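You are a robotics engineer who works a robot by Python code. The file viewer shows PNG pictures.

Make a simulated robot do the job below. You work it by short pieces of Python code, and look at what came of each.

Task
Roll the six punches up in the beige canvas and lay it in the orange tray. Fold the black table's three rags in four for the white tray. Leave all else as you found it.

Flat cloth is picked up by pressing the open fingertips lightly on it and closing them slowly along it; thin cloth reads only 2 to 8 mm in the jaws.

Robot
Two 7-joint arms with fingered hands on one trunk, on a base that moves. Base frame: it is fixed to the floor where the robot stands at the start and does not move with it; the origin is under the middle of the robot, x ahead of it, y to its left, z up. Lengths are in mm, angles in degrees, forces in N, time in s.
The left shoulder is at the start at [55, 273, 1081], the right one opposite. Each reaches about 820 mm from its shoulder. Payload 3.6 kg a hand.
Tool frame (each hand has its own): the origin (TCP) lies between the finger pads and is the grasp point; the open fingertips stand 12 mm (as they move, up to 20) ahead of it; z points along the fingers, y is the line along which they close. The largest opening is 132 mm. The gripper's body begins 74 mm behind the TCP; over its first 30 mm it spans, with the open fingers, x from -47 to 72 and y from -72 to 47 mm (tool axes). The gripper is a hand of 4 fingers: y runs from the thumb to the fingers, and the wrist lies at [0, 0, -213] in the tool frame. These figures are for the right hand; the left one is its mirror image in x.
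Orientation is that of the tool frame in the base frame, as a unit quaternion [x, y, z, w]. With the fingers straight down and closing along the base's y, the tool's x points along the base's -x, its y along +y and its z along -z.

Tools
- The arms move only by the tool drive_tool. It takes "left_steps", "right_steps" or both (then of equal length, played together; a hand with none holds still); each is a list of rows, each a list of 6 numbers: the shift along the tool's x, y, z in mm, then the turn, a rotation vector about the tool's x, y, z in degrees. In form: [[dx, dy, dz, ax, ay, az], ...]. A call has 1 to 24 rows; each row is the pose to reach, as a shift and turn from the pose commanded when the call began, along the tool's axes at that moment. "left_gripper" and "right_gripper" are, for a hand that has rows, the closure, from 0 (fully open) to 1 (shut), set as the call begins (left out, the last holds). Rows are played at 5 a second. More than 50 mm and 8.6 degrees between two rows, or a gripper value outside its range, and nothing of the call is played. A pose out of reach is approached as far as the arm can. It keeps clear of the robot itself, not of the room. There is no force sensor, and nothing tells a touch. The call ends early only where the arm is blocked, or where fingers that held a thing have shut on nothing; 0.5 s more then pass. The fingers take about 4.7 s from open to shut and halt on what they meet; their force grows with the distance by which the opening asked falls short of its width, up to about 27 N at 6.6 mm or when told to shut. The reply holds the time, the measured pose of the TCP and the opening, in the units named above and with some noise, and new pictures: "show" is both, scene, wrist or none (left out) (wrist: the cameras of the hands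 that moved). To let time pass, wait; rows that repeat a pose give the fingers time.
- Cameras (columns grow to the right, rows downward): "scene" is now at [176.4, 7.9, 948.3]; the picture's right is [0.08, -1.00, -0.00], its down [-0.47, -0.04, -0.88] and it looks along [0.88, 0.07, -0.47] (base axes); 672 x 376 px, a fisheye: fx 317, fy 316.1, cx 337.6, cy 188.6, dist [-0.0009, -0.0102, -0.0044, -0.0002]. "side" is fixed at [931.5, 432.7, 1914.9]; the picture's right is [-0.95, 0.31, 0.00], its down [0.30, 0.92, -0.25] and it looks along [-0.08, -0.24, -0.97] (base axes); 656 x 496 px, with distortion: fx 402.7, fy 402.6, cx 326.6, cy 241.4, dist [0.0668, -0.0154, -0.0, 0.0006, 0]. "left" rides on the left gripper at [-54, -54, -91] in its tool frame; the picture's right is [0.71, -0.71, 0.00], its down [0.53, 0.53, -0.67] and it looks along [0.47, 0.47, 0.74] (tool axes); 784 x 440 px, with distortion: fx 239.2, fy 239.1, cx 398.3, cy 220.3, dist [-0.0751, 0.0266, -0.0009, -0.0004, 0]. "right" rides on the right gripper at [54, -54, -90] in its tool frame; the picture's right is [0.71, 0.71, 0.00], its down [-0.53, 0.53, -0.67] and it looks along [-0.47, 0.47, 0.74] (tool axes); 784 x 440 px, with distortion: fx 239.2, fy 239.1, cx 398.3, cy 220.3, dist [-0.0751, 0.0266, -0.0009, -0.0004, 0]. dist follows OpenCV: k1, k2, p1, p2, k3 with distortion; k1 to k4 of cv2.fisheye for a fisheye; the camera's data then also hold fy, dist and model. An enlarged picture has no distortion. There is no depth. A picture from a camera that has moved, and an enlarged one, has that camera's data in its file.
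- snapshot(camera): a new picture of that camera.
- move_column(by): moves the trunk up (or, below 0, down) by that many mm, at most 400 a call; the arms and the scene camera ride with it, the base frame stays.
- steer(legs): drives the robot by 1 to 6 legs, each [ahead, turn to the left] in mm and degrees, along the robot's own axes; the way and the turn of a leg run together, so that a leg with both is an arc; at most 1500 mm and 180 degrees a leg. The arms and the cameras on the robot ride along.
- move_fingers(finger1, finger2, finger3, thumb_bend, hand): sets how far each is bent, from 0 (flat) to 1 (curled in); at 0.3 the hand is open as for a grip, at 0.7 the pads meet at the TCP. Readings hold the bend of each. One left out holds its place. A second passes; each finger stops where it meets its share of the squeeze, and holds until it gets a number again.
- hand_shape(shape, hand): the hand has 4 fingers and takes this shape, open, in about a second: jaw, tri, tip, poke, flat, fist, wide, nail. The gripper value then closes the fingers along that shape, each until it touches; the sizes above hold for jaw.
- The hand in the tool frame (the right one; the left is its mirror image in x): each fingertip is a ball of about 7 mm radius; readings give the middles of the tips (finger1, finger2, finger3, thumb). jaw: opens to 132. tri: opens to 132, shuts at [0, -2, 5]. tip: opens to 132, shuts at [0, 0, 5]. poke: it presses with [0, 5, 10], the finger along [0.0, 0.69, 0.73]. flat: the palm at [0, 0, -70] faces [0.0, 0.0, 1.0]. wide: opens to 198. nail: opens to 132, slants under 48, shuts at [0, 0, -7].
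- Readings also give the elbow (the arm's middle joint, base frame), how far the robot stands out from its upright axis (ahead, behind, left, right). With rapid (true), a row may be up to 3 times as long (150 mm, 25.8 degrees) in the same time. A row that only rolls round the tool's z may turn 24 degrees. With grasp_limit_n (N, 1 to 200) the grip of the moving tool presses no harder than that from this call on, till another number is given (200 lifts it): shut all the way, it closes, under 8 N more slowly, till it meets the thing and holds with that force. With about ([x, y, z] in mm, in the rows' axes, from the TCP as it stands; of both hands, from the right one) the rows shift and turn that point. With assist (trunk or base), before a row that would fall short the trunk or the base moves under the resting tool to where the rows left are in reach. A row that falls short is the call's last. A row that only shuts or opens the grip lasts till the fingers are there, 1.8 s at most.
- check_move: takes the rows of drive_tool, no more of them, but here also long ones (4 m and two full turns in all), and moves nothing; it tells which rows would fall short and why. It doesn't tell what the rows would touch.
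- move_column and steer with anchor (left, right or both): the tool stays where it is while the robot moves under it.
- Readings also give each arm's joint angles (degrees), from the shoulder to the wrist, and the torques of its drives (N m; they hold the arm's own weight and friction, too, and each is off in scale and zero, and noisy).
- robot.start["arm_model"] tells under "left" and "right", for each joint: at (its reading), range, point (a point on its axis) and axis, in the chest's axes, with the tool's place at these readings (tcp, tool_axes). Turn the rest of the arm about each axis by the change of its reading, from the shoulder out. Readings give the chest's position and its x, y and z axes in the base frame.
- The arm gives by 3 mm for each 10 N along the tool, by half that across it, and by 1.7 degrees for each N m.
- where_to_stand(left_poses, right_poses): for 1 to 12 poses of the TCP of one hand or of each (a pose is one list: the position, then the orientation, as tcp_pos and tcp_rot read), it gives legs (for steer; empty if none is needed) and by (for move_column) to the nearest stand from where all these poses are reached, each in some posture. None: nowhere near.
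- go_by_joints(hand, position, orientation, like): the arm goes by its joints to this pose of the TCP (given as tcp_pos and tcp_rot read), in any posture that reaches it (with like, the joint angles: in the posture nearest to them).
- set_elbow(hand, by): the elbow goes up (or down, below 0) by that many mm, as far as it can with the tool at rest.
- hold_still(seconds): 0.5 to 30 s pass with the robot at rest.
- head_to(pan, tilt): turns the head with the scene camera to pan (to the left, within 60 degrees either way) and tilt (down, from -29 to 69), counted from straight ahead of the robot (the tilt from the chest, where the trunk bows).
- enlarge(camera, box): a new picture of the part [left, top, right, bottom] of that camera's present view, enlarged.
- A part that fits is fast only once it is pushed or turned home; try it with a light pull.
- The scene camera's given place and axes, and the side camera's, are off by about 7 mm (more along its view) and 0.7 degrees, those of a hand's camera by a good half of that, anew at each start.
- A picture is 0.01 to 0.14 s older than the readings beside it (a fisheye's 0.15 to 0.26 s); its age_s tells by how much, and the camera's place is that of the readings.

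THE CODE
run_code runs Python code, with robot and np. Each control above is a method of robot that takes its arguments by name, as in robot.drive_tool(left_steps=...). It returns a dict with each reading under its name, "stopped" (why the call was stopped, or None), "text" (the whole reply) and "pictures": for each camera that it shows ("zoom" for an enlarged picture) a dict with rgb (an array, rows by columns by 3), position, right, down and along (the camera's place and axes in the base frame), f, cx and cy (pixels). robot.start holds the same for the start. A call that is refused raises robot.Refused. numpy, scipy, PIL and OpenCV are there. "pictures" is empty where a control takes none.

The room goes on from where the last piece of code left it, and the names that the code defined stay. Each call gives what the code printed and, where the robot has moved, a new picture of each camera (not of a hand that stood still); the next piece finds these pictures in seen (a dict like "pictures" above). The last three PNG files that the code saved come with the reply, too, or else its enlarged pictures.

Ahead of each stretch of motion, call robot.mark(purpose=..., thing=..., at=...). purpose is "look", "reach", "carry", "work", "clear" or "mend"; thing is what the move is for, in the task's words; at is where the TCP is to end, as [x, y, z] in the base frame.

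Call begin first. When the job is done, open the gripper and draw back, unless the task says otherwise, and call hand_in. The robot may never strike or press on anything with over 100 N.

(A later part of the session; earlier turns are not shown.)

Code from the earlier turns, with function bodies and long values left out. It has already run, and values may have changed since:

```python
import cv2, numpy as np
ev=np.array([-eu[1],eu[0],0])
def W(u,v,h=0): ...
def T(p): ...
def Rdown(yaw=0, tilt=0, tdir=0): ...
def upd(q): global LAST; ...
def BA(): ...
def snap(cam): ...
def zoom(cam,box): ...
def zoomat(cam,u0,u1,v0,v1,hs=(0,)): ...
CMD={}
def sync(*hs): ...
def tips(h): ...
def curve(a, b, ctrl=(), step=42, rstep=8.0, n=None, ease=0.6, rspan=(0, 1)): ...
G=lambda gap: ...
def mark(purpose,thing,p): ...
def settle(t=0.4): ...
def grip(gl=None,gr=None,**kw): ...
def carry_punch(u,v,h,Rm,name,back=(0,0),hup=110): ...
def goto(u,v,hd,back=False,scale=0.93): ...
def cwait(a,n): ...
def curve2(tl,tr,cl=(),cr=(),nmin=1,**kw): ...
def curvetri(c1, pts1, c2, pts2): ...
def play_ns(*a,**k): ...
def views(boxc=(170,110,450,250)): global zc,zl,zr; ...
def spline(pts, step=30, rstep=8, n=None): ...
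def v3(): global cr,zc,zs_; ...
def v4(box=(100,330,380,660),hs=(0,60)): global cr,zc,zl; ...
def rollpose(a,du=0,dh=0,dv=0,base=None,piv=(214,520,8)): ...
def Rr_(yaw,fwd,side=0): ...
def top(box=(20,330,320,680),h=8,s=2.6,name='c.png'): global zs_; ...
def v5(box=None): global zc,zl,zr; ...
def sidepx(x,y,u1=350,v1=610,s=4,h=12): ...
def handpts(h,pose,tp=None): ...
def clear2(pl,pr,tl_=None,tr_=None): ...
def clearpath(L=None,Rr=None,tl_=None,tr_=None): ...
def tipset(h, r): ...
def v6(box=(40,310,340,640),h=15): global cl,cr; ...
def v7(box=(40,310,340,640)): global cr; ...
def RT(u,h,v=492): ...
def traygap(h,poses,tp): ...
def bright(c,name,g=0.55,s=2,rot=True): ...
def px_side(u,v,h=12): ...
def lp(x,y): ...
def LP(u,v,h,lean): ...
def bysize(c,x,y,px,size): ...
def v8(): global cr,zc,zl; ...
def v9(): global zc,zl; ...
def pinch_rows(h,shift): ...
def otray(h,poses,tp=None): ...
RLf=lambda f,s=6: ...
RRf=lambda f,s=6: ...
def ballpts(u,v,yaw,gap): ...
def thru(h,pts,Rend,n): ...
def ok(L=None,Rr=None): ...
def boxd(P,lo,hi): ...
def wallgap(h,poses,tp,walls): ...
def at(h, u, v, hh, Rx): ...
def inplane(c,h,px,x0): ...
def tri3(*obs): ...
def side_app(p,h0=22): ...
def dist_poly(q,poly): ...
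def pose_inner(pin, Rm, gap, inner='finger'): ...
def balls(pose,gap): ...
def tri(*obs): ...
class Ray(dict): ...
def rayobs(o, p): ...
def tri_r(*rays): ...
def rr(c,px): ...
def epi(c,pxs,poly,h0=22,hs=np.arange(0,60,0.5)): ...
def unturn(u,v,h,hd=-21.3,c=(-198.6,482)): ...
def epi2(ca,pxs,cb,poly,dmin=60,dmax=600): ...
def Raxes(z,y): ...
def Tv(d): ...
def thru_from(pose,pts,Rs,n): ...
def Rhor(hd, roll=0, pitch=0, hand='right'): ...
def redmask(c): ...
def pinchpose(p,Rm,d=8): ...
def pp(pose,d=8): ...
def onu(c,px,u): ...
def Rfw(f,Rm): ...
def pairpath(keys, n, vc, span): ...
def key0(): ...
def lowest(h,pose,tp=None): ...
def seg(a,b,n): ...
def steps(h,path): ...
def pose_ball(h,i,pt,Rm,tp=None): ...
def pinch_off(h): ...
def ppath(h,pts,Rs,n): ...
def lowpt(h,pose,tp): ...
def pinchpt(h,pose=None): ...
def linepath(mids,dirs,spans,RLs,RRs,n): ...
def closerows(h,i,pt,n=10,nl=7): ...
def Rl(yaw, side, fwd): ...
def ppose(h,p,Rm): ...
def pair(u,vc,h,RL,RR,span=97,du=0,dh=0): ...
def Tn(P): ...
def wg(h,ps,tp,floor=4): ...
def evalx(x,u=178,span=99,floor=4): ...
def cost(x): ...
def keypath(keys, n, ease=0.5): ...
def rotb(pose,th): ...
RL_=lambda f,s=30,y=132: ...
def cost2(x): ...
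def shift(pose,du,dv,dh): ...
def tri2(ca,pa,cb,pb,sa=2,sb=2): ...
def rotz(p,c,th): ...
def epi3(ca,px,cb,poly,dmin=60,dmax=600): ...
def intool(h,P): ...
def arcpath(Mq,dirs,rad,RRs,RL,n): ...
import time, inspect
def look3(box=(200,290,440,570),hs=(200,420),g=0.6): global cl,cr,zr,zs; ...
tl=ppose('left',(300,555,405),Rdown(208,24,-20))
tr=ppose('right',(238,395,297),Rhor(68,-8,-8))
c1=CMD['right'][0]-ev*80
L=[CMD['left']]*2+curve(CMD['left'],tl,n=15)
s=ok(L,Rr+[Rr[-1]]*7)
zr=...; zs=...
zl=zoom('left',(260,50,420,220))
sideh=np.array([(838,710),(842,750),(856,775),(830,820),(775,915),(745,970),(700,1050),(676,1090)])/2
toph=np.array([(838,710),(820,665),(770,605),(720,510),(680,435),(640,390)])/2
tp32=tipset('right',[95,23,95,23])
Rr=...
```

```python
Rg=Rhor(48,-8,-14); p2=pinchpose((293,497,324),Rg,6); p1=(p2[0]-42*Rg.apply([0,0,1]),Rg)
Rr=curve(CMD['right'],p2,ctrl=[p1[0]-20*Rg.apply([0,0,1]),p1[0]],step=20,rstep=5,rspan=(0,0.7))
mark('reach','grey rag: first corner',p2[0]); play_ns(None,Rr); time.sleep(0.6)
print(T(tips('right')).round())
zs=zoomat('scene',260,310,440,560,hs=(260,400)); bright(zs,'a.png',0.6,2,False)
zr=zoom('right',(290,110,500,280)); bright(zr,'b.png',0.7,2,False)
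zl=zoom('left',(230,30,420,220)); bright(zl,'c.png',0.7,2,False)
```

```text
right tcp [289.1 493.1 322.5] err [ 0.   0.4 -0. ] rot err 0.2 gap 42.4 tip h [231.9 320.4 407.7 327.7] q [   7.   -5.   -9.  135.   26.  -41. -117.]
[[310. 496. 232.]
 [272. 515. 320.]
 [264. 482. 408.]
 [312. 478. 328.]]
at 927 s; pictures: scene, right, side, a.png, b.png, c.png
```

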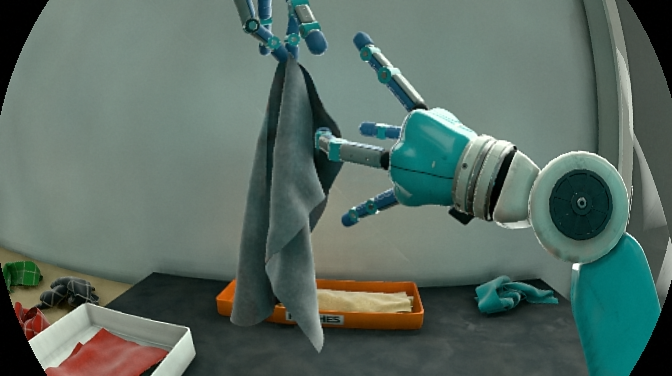

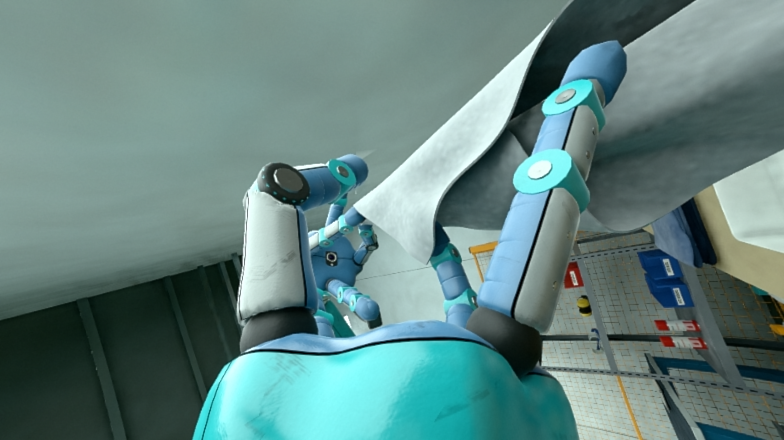

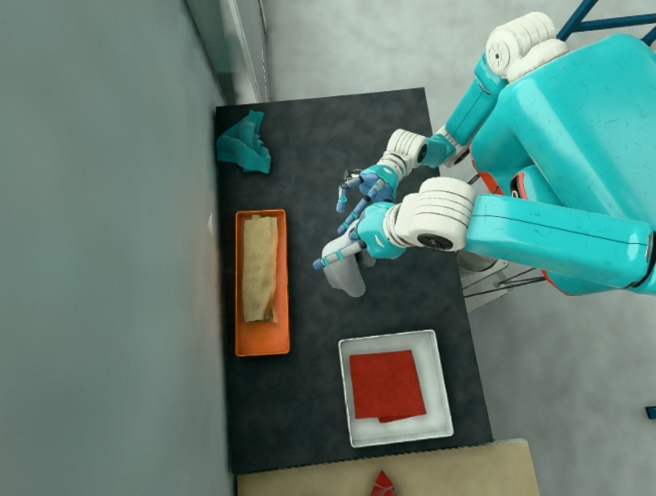

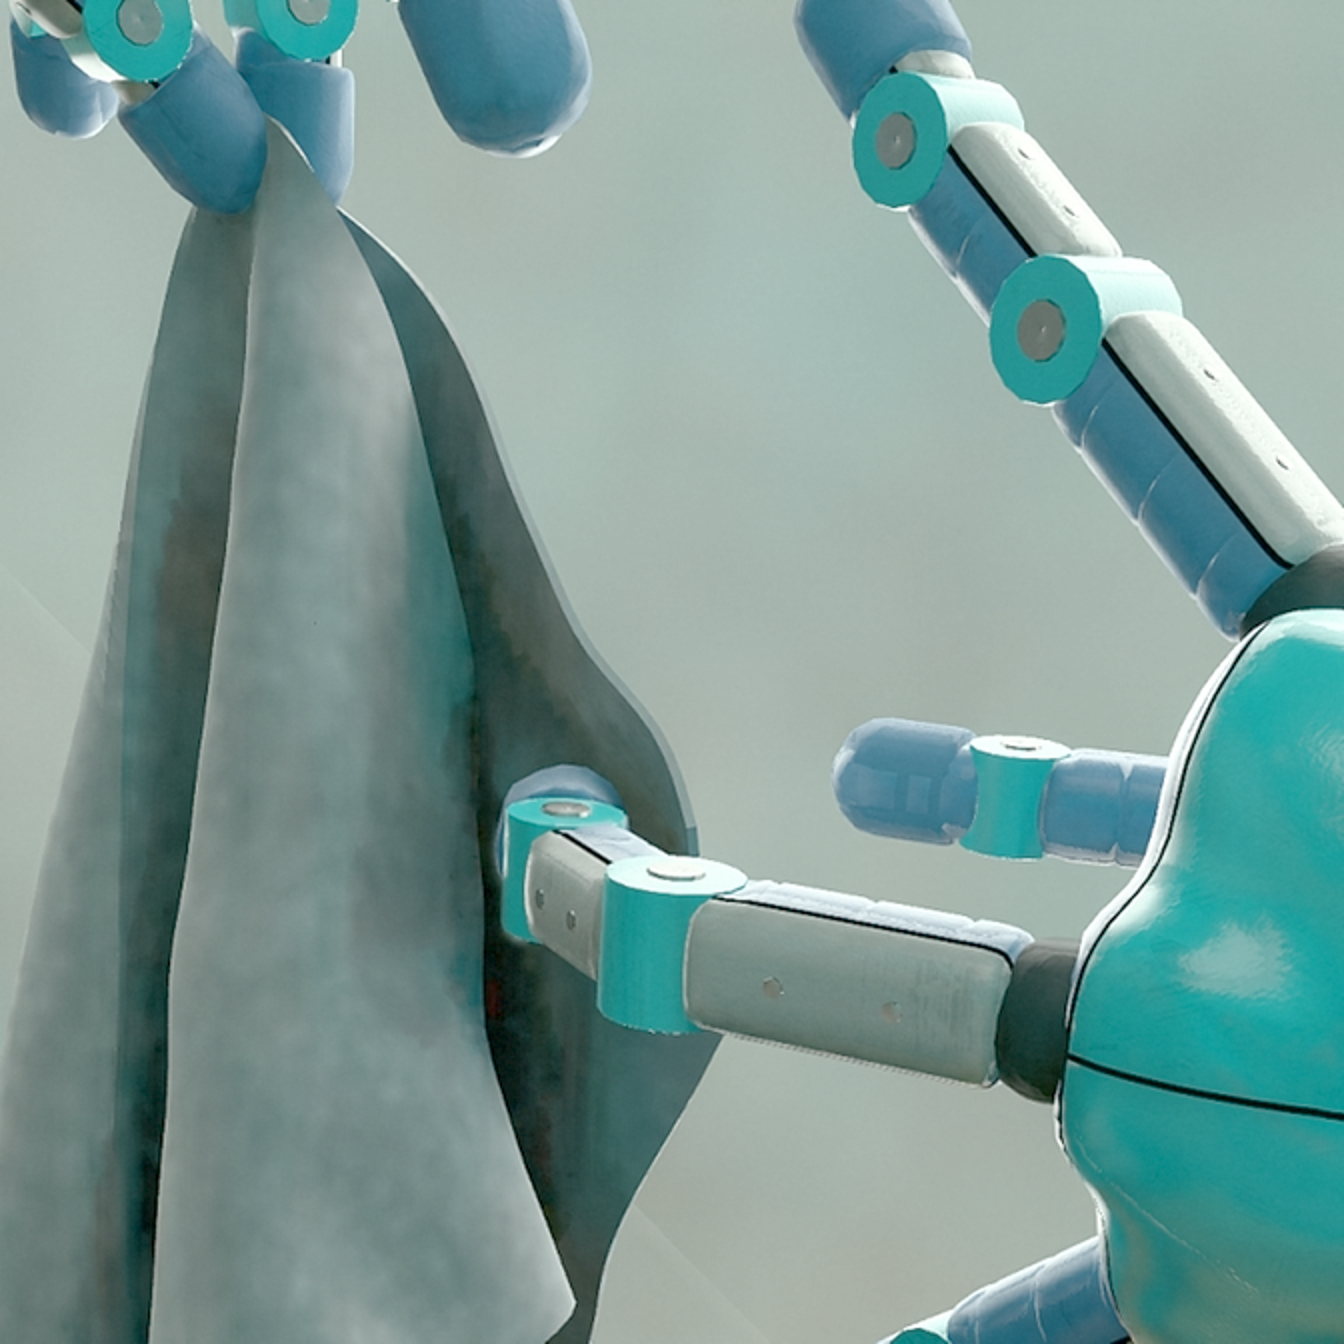

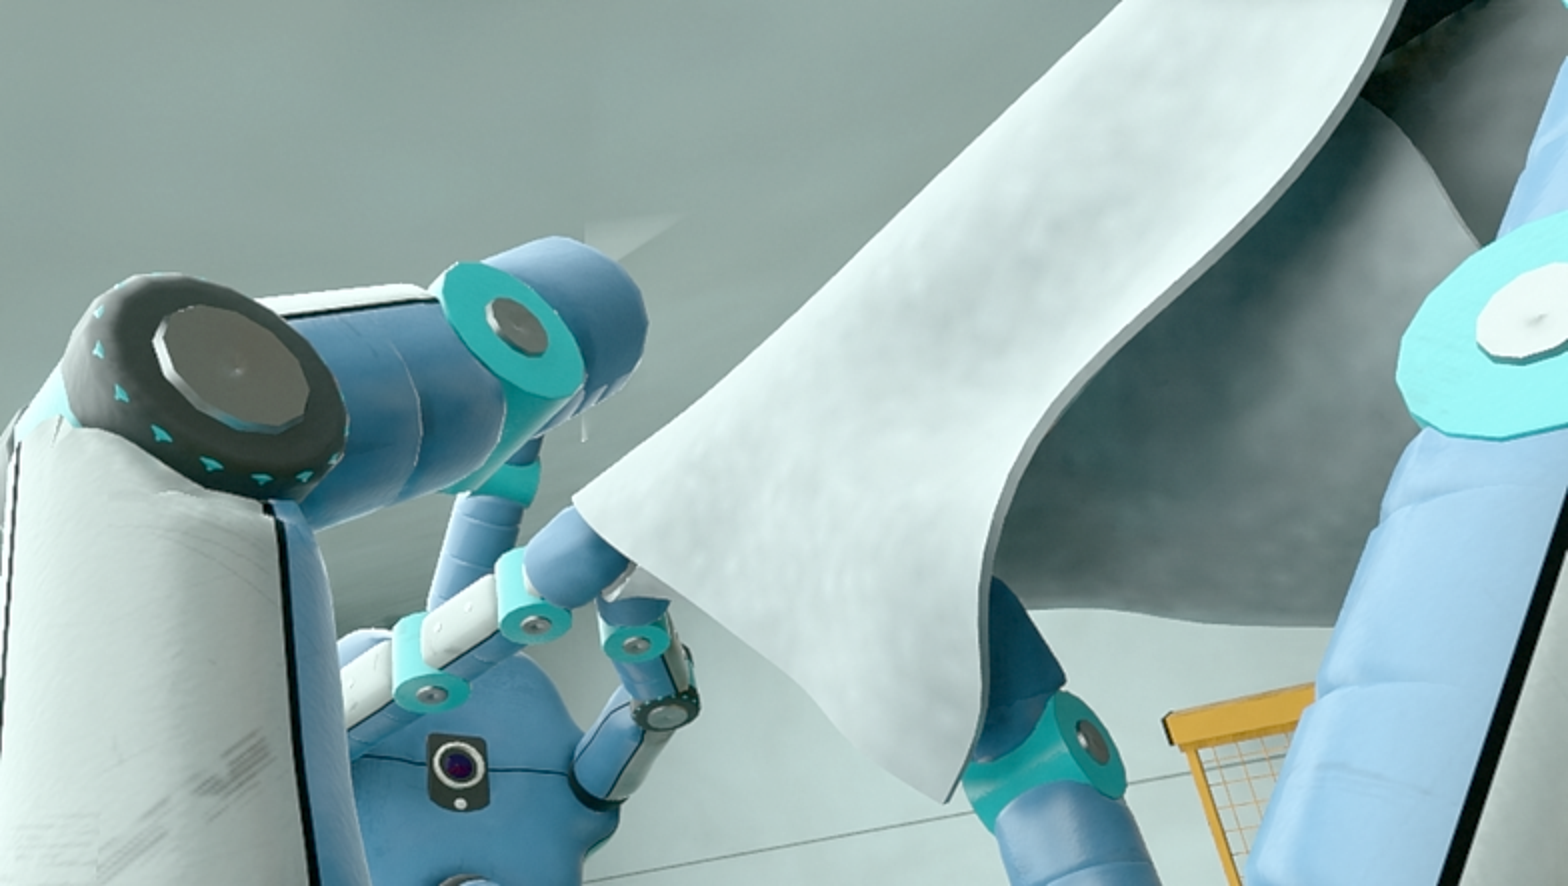

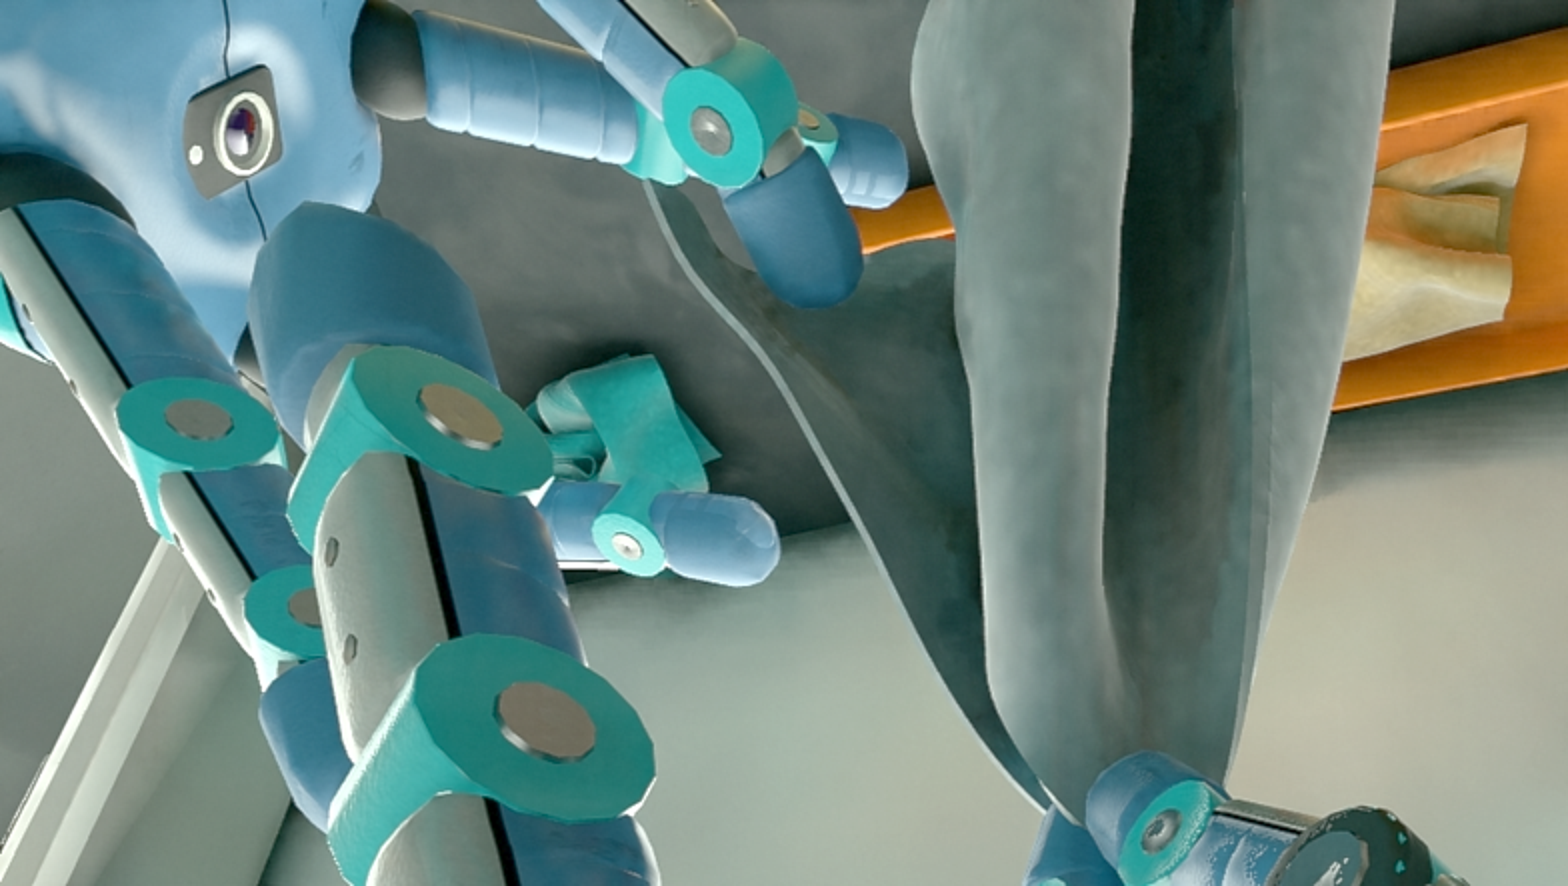

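```python
P,e=tri2(zs,(695,828),zr,(947,800)); print(P,e,intool('right',W(*P)))
p0,Rm=CMD['right']; p1=(p0+Rm.apply([2,6,2]),Rm)
Rr=seg(CMD['right'],p1,5)+[p1]*5
mark('reach','grey rag: first corner',p1[0]); play_ns(None,Rr,gr=1); time.sleep(0.5)
print(pinchpt('right'),pinchpt('left'))
zs=zoomat('scene',260,310,440,560,hs=(260,400)); bright(zs,'a.png',0.6,2,False)
zr=zoom('right',(290,110,500,280)); bright(zr,'b.png',0.7,2,False)
zl=zoom('left',(230,30,420,220)); bright(zl,'c.png',0.7,2,False)
```

```text
[259.9 496.1 317.5] [1.3, 1.3] [ -2.5  23.6 -18. ]
right tcp [286.6 498.7 320.3] err [-0.   0.3 -0. ] rot err 0.2 gap 0.0 tip h [233.5 322.6 404.7 321.9] q [   6.   -5.  -10.  135.   25.  -40. -118.]
[292.6 504.1 322.3] [300.2 554.3 404.6]
at 931 s; pictures: scene, right, side, a.png, b.png, c.png
```

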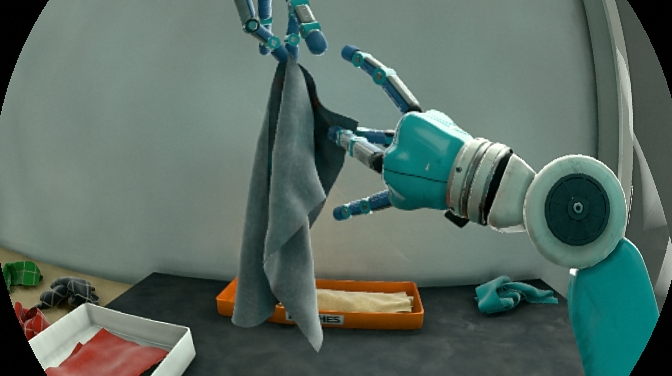

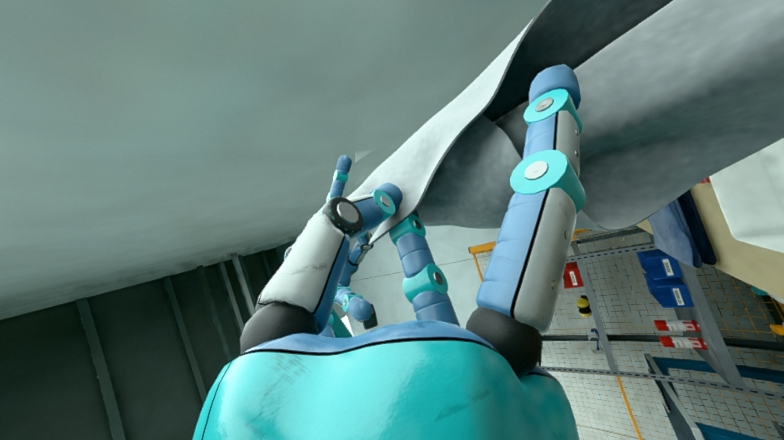

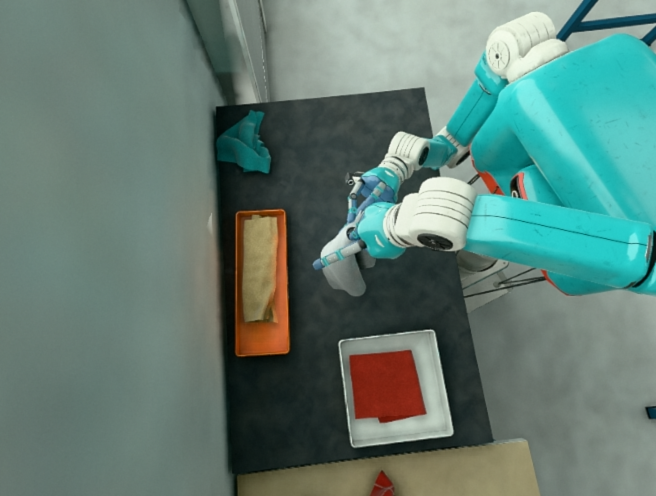

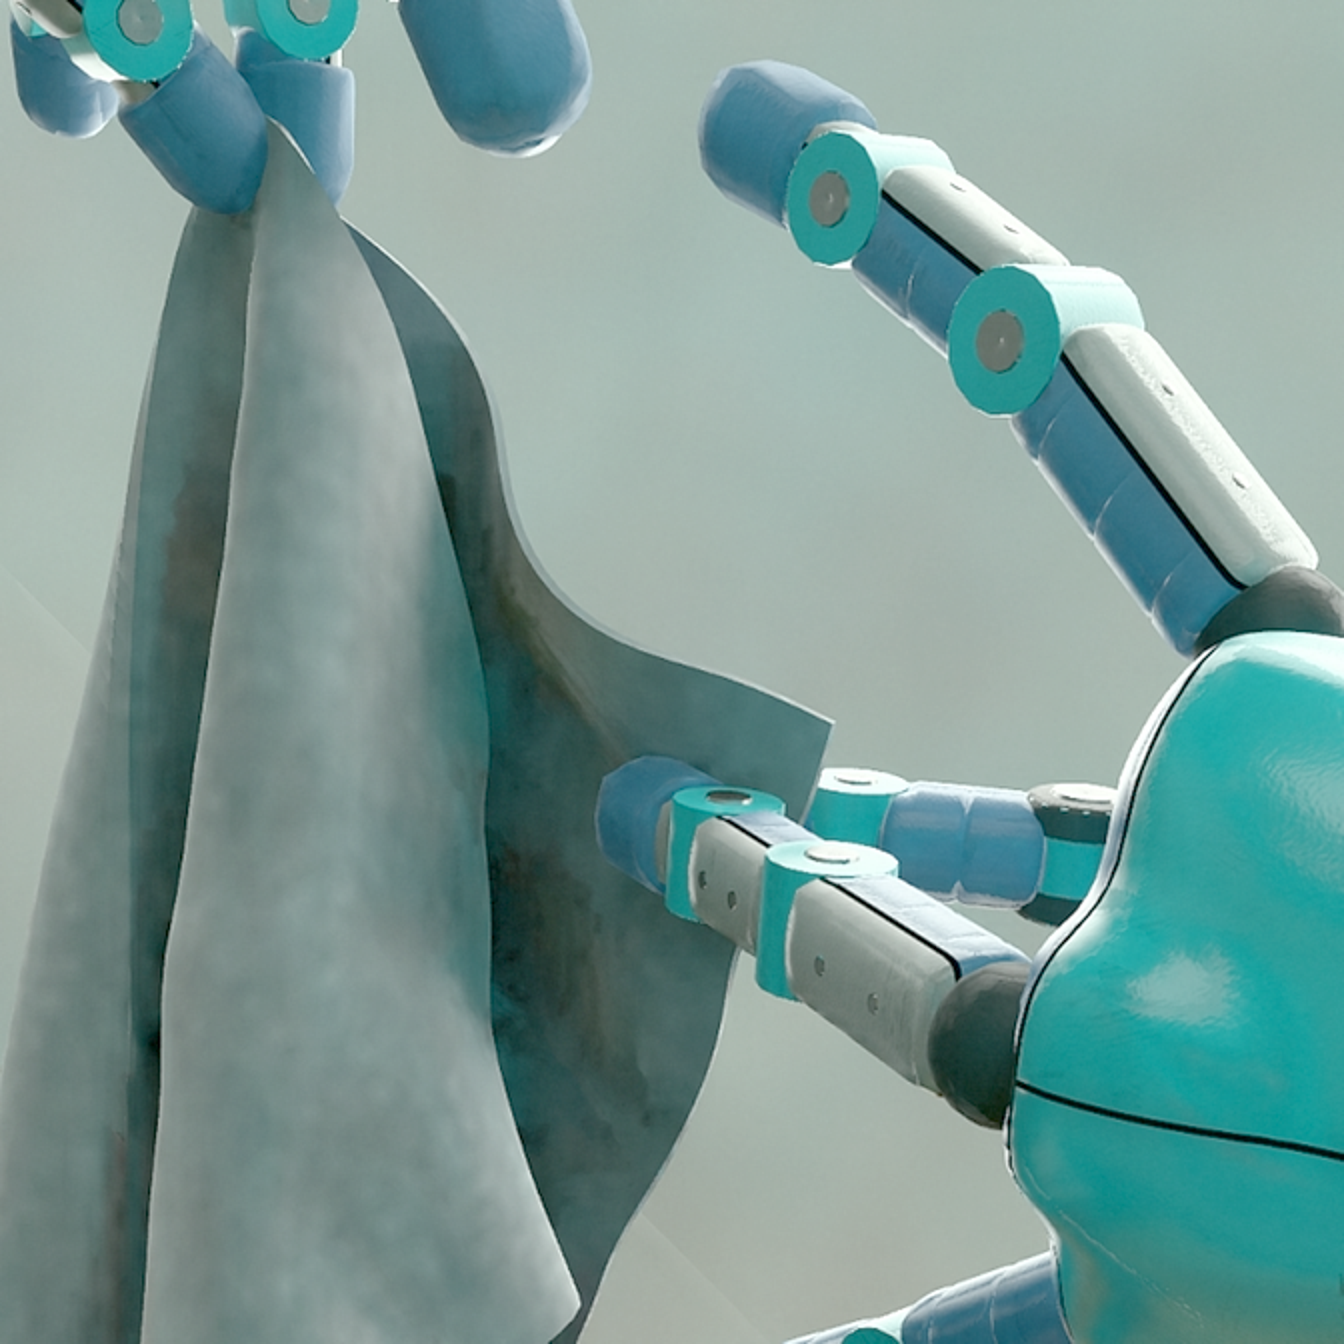

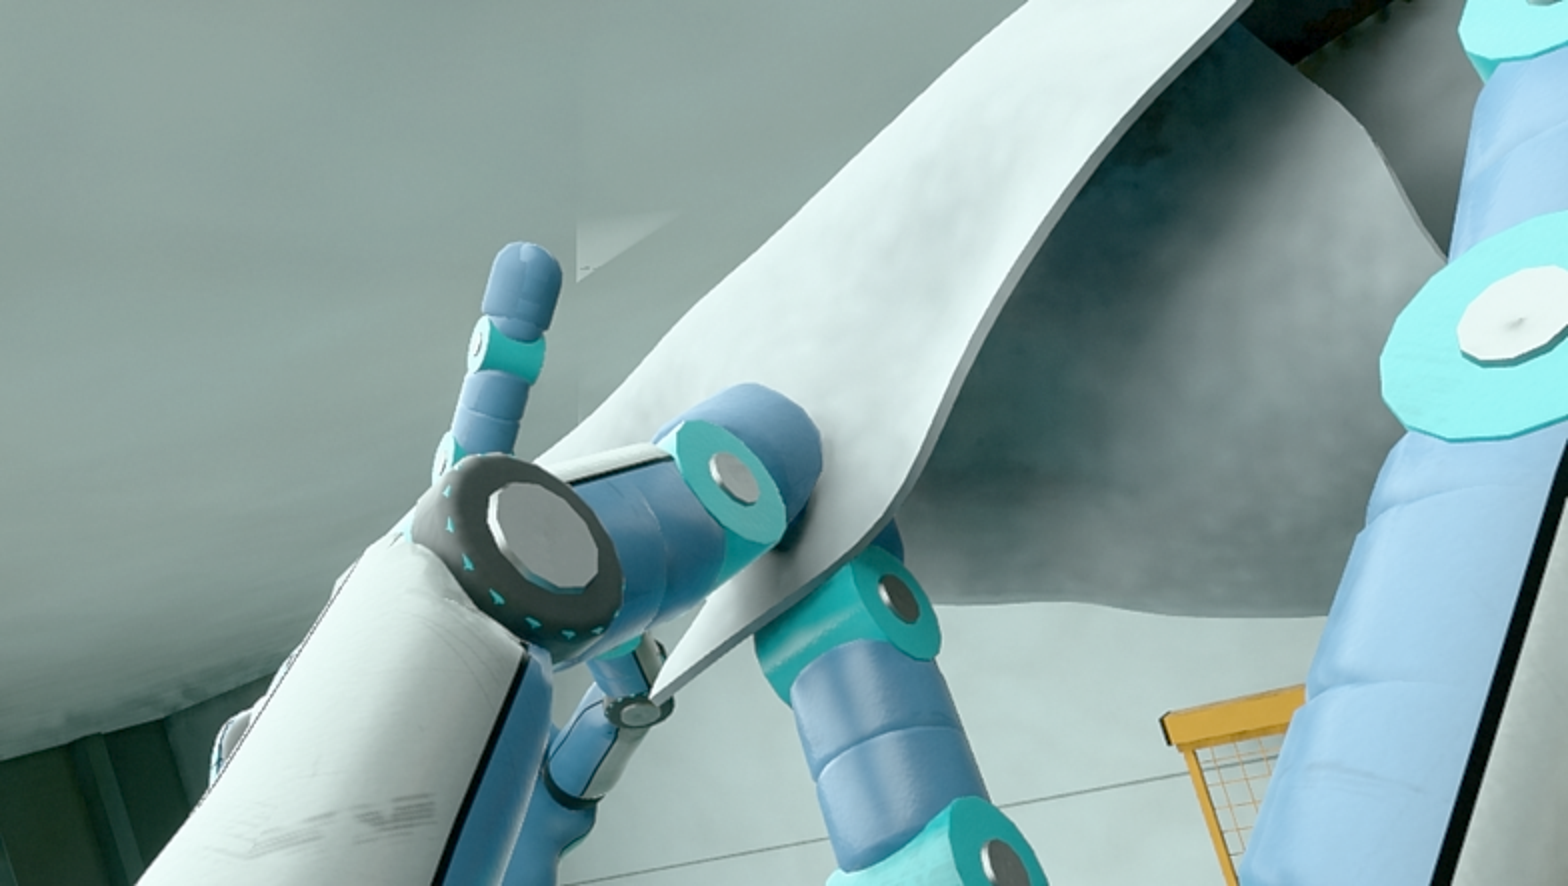

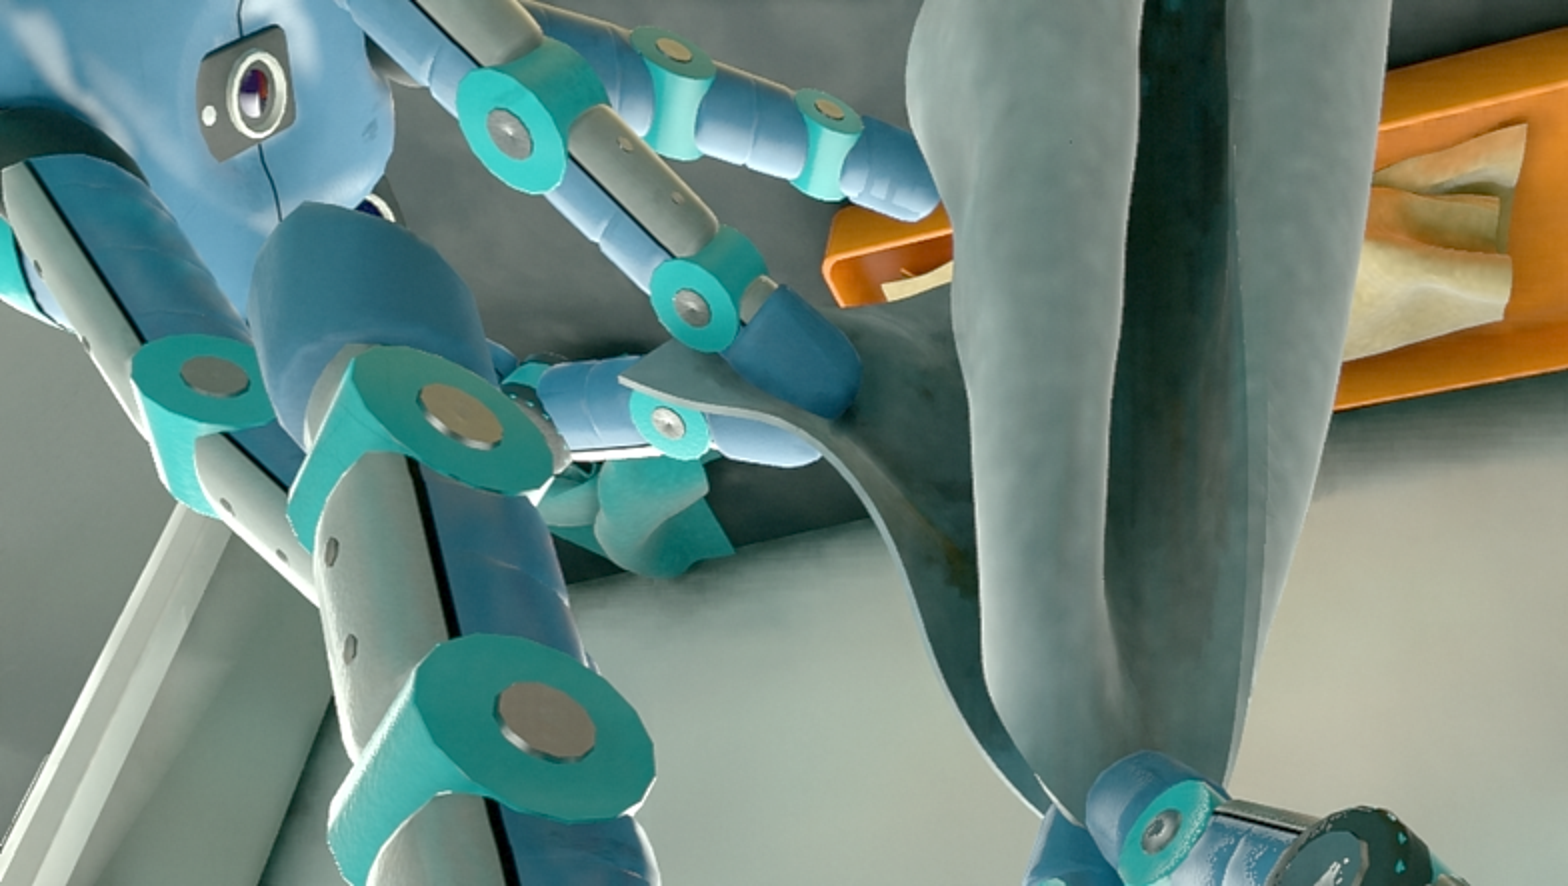

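```python
P,e=tri2(zs,(833,720),zr,(652,697)); print('tip in tool',intool('right',W(*P)),e)
RR1=Rdown(92,32,85); 
L1,R1=linepath([(288,512,392),(278,512,415)],[(0.05,0.95,0.2),(-0.05,0.88,-0.47)],[108,112],[Rdown(180,32,-45),Rdown(150,45,-68)],[Rhor(70,-4,28),RR1],13)
print(steps('left',L1),steps('right',R1),clearpath(L1,R1)); print(ok(L1,R1)[:300])
tl=(W(230,655,175),Rhor(-80,0,0,'left'))
zl_=L1[-1][1].apply([0,0,1])
L2=curve(L1[-1],tl,ctrl=[L1[-1][0]-zl_*70+ev*40,W(240,690,300)],rstep=7,rspan=(0.1,1))
R2=curve(R1[-1],ppose('right',(275,465,445),RR1),n=len(L2))
print(len(L2),clearpath(L2,R2)); print(ok(L1[::2]+[L1[-1]]+L2,R1[::2]+[R1[-1]]+R2)[:400])
```

```text
tip in tool [-13.4  -7.  -17. ] [0.6, 0.6]
(np.float64(4.2), np.float64(6.3)) (np.float64(12.8), np.float64(7.8)) [38, 40, 35, 31, 28, 29, 32, 35, 40, 46, 51, 54, 51]
every row is in reach
left fingertips at the last pose, as now bent (base frame): [[743.0, 343.0, 1193.0], [802.0, 298.0, 1235.0], [863.0, 268.0, 1288.0], [806.0, 303.0, 1235.0]]
right fingertips at the last pose, as now bent (base frame): [[777.0, 131.0, 1250.0], [786.0, 205.0, 1286.0], [798.0, 266
11 [63, 74, 90, 108, 129, 150, 172, 194, 216, 236, 251]
every row is in reach
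left fingertips at the last pose, as now bent (base frame): [[780.0, 402.0, 937.0], [776.0, 393.0, 1022.0], [779.0, 402.0, 1107.0], [782.0, 396.0, 1022.0]]
right fingertips at the last pose, as now bent (base frame): [[772.0, 135.0, 1254.0], [781.0, 208.0, 1290.0], [793.0, 269.0, 1334.0], [788.0, 206.0, 1292.0]]
at 931 s; pictures: scene, side
```

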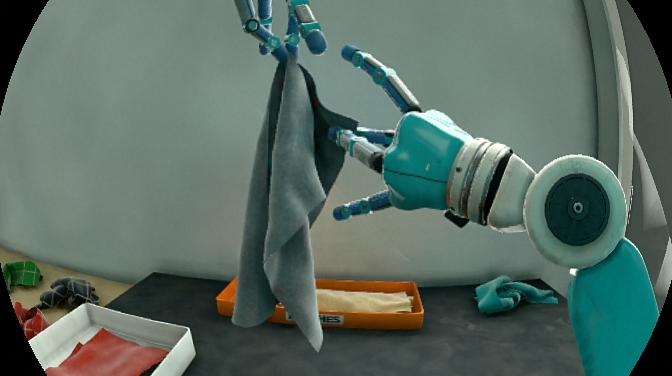

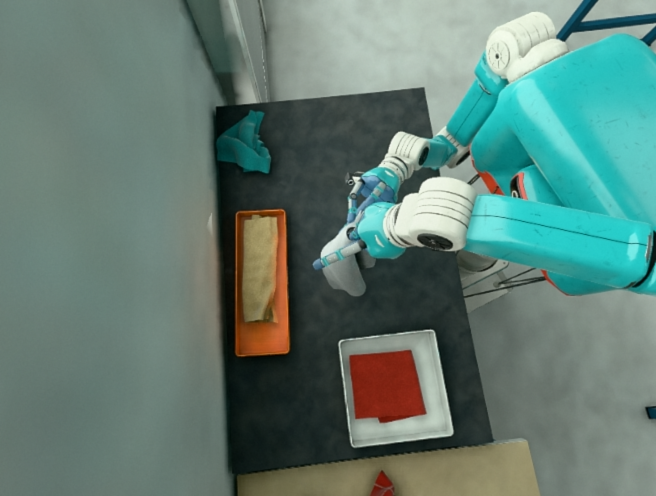

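```python
mark('carry','grey rag: hang it by one corner',R1[-1][0]); play_ns(L1,R1,quiet=True)
mark('reach','grey rag: second corner',tl[0]); play_ns([L1[-1]]*2+L2,[R1[-1]]*2+R2,gl=G(40)); time.sleep(2.8)
zs=zoomat('scene',230,330,380,580,hs=(40,450)); bright(zs,'a.png',0.6,2,False)
cl=snap('left'); bright(cl,'b.png',0.7,2,False)
zd=zoomat('side',190,370,370,600,hs=(150,330)); bright(zd,'c.png',0.8,2,False)
```

```text
left tcp [229.4 655.1 175.8] err [-0.6  0.1  0.8] rot err 0.5 gap 40.8 tip h [ 83.5 176.9 271.9 175.4] q [ 53.  41. -62.  77. -16.  57. -14.]
right tcp [274.4 461.6 452.4] err [0.4 0.9 0.2] rot err 0.4 gap 0.0 tip h [408.4 444.  489.6 446.4] q [ 85.  55. -30. 100. 103. -99. -91.]
at 940 s; pictures: scene, right, left, side, a.png, b.png, c.png
```

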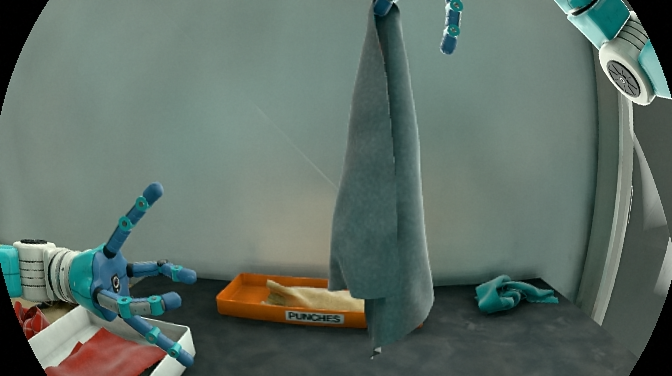

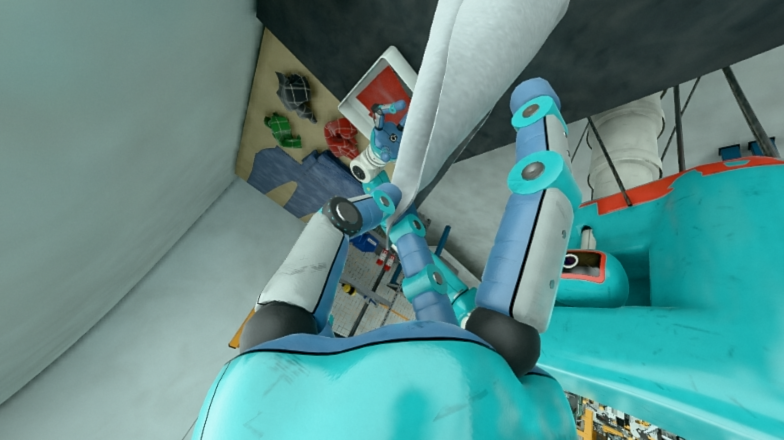

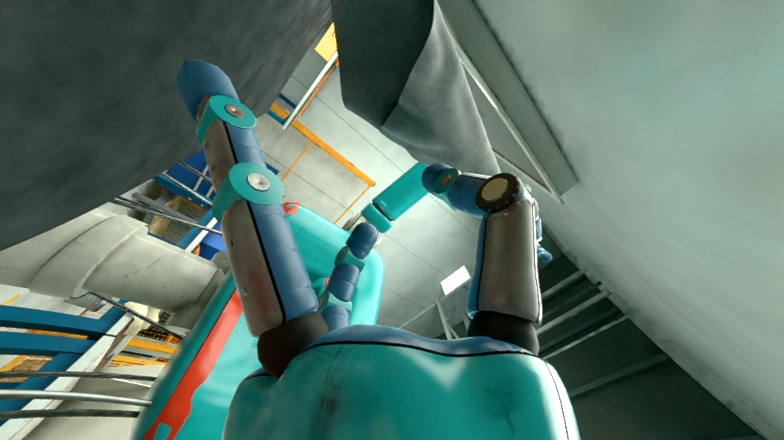

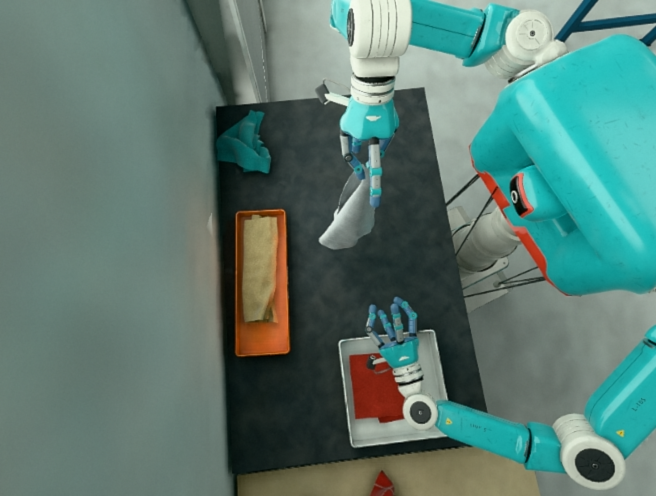

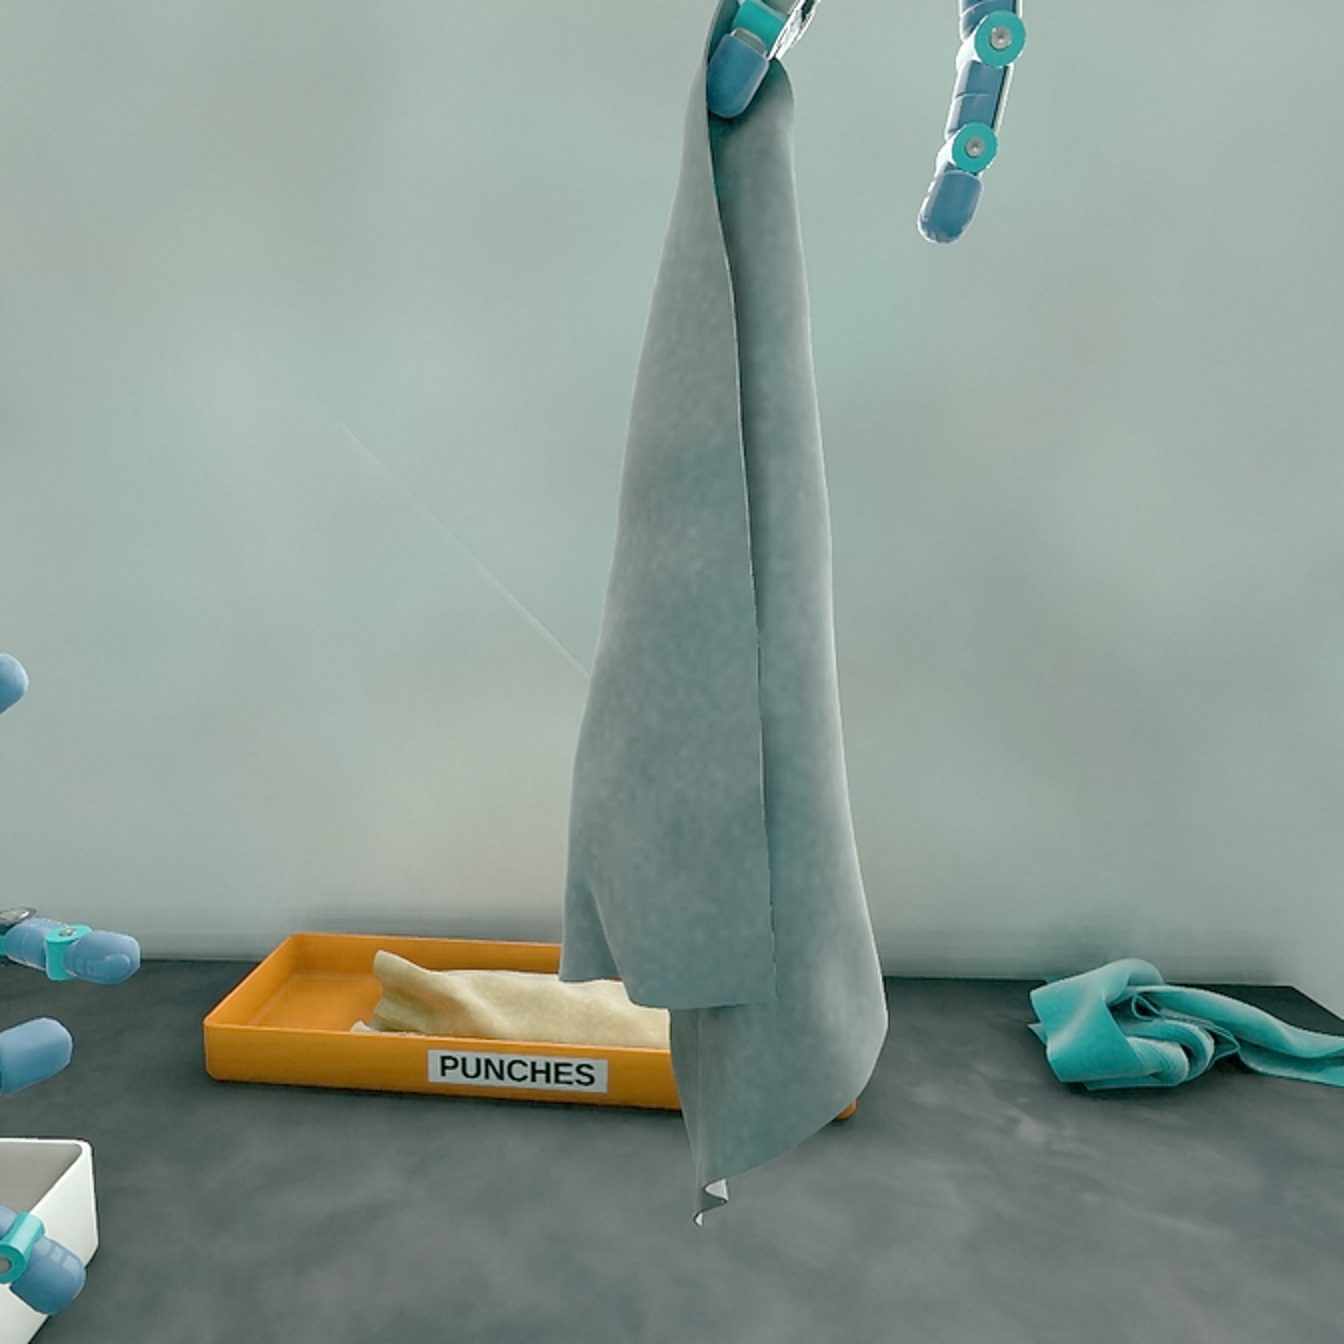

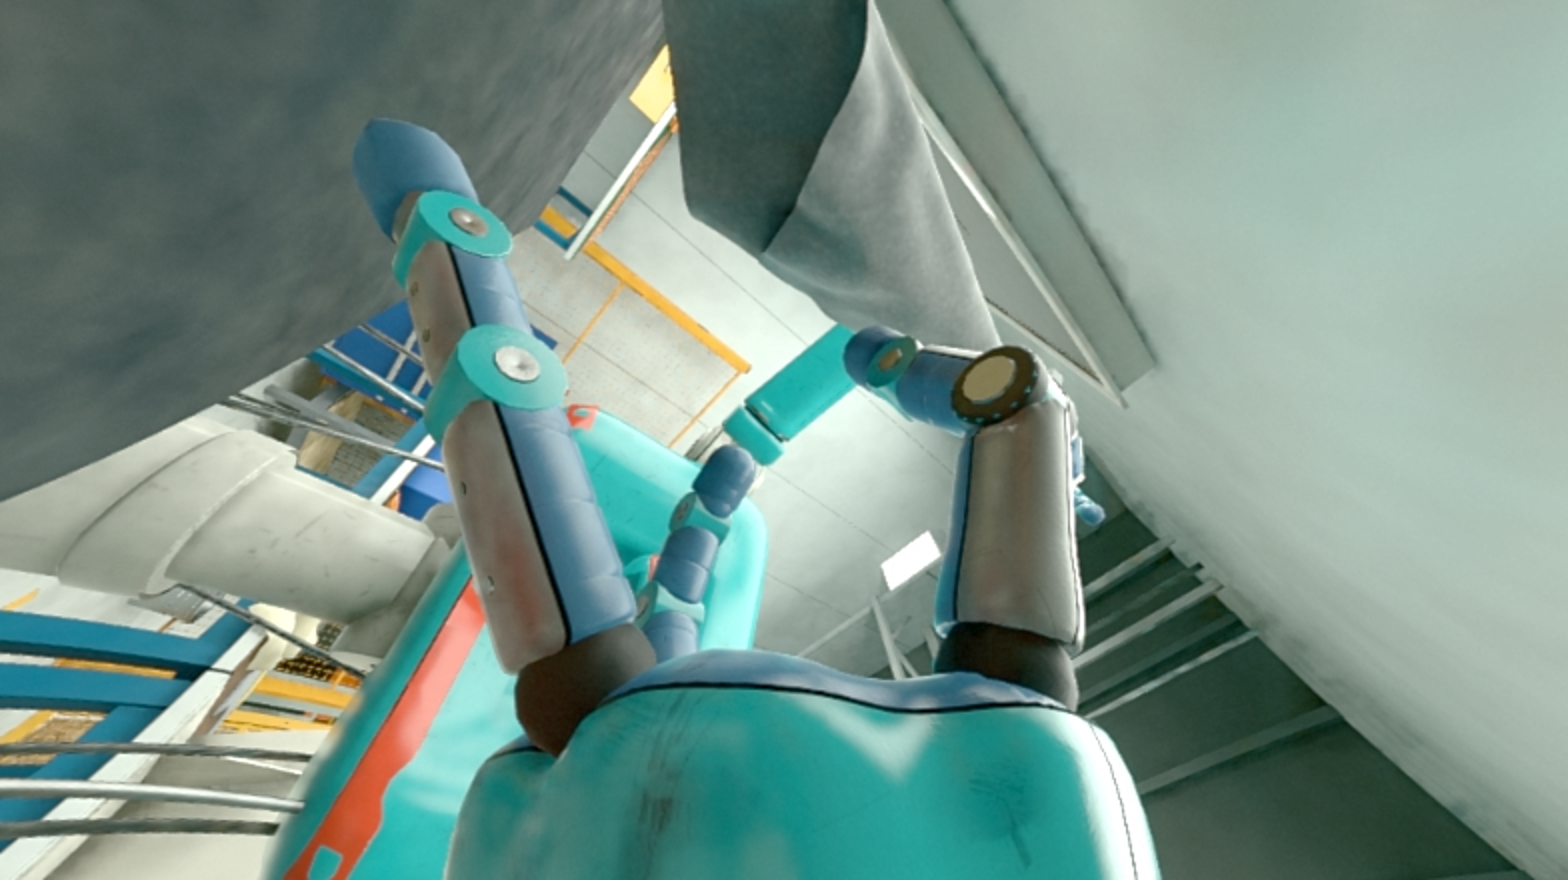

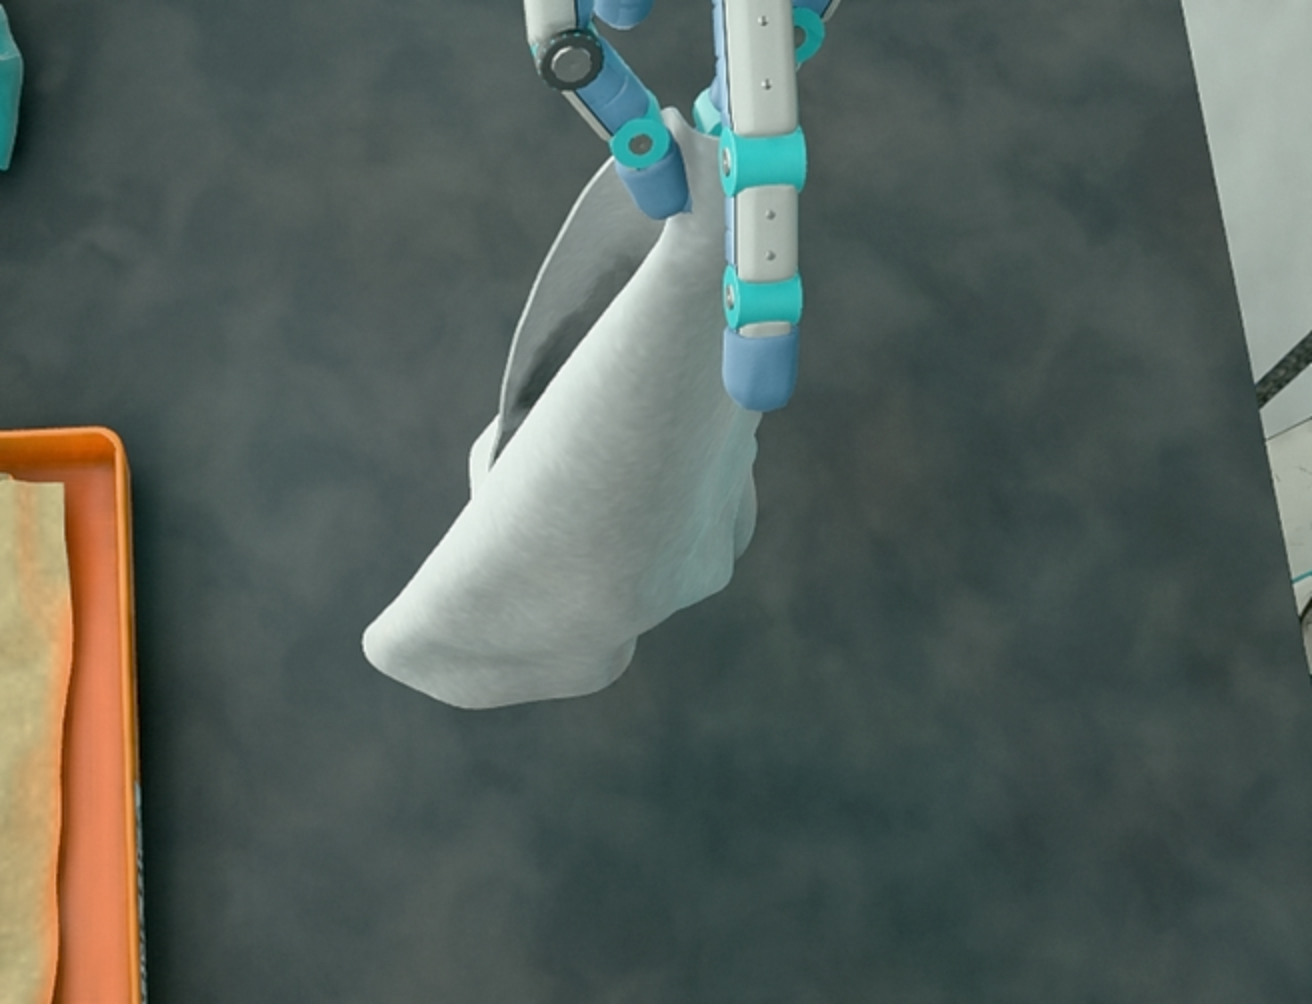

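```python
zr=zoom('right',(370,0,600,230)); bright(zr,'a.png',1.3,2,False)
zl=zoom('left',(310,0,520,190)); bright(zl,'b.png',0.7,2,False)
zs2=zoomat('scene',230,330,400,530,hs=(70,240)); bright(zs2,'c.png',0.6,2,False)
```

```text
at 940 s; pictures: a.png, b.png, c.png
```

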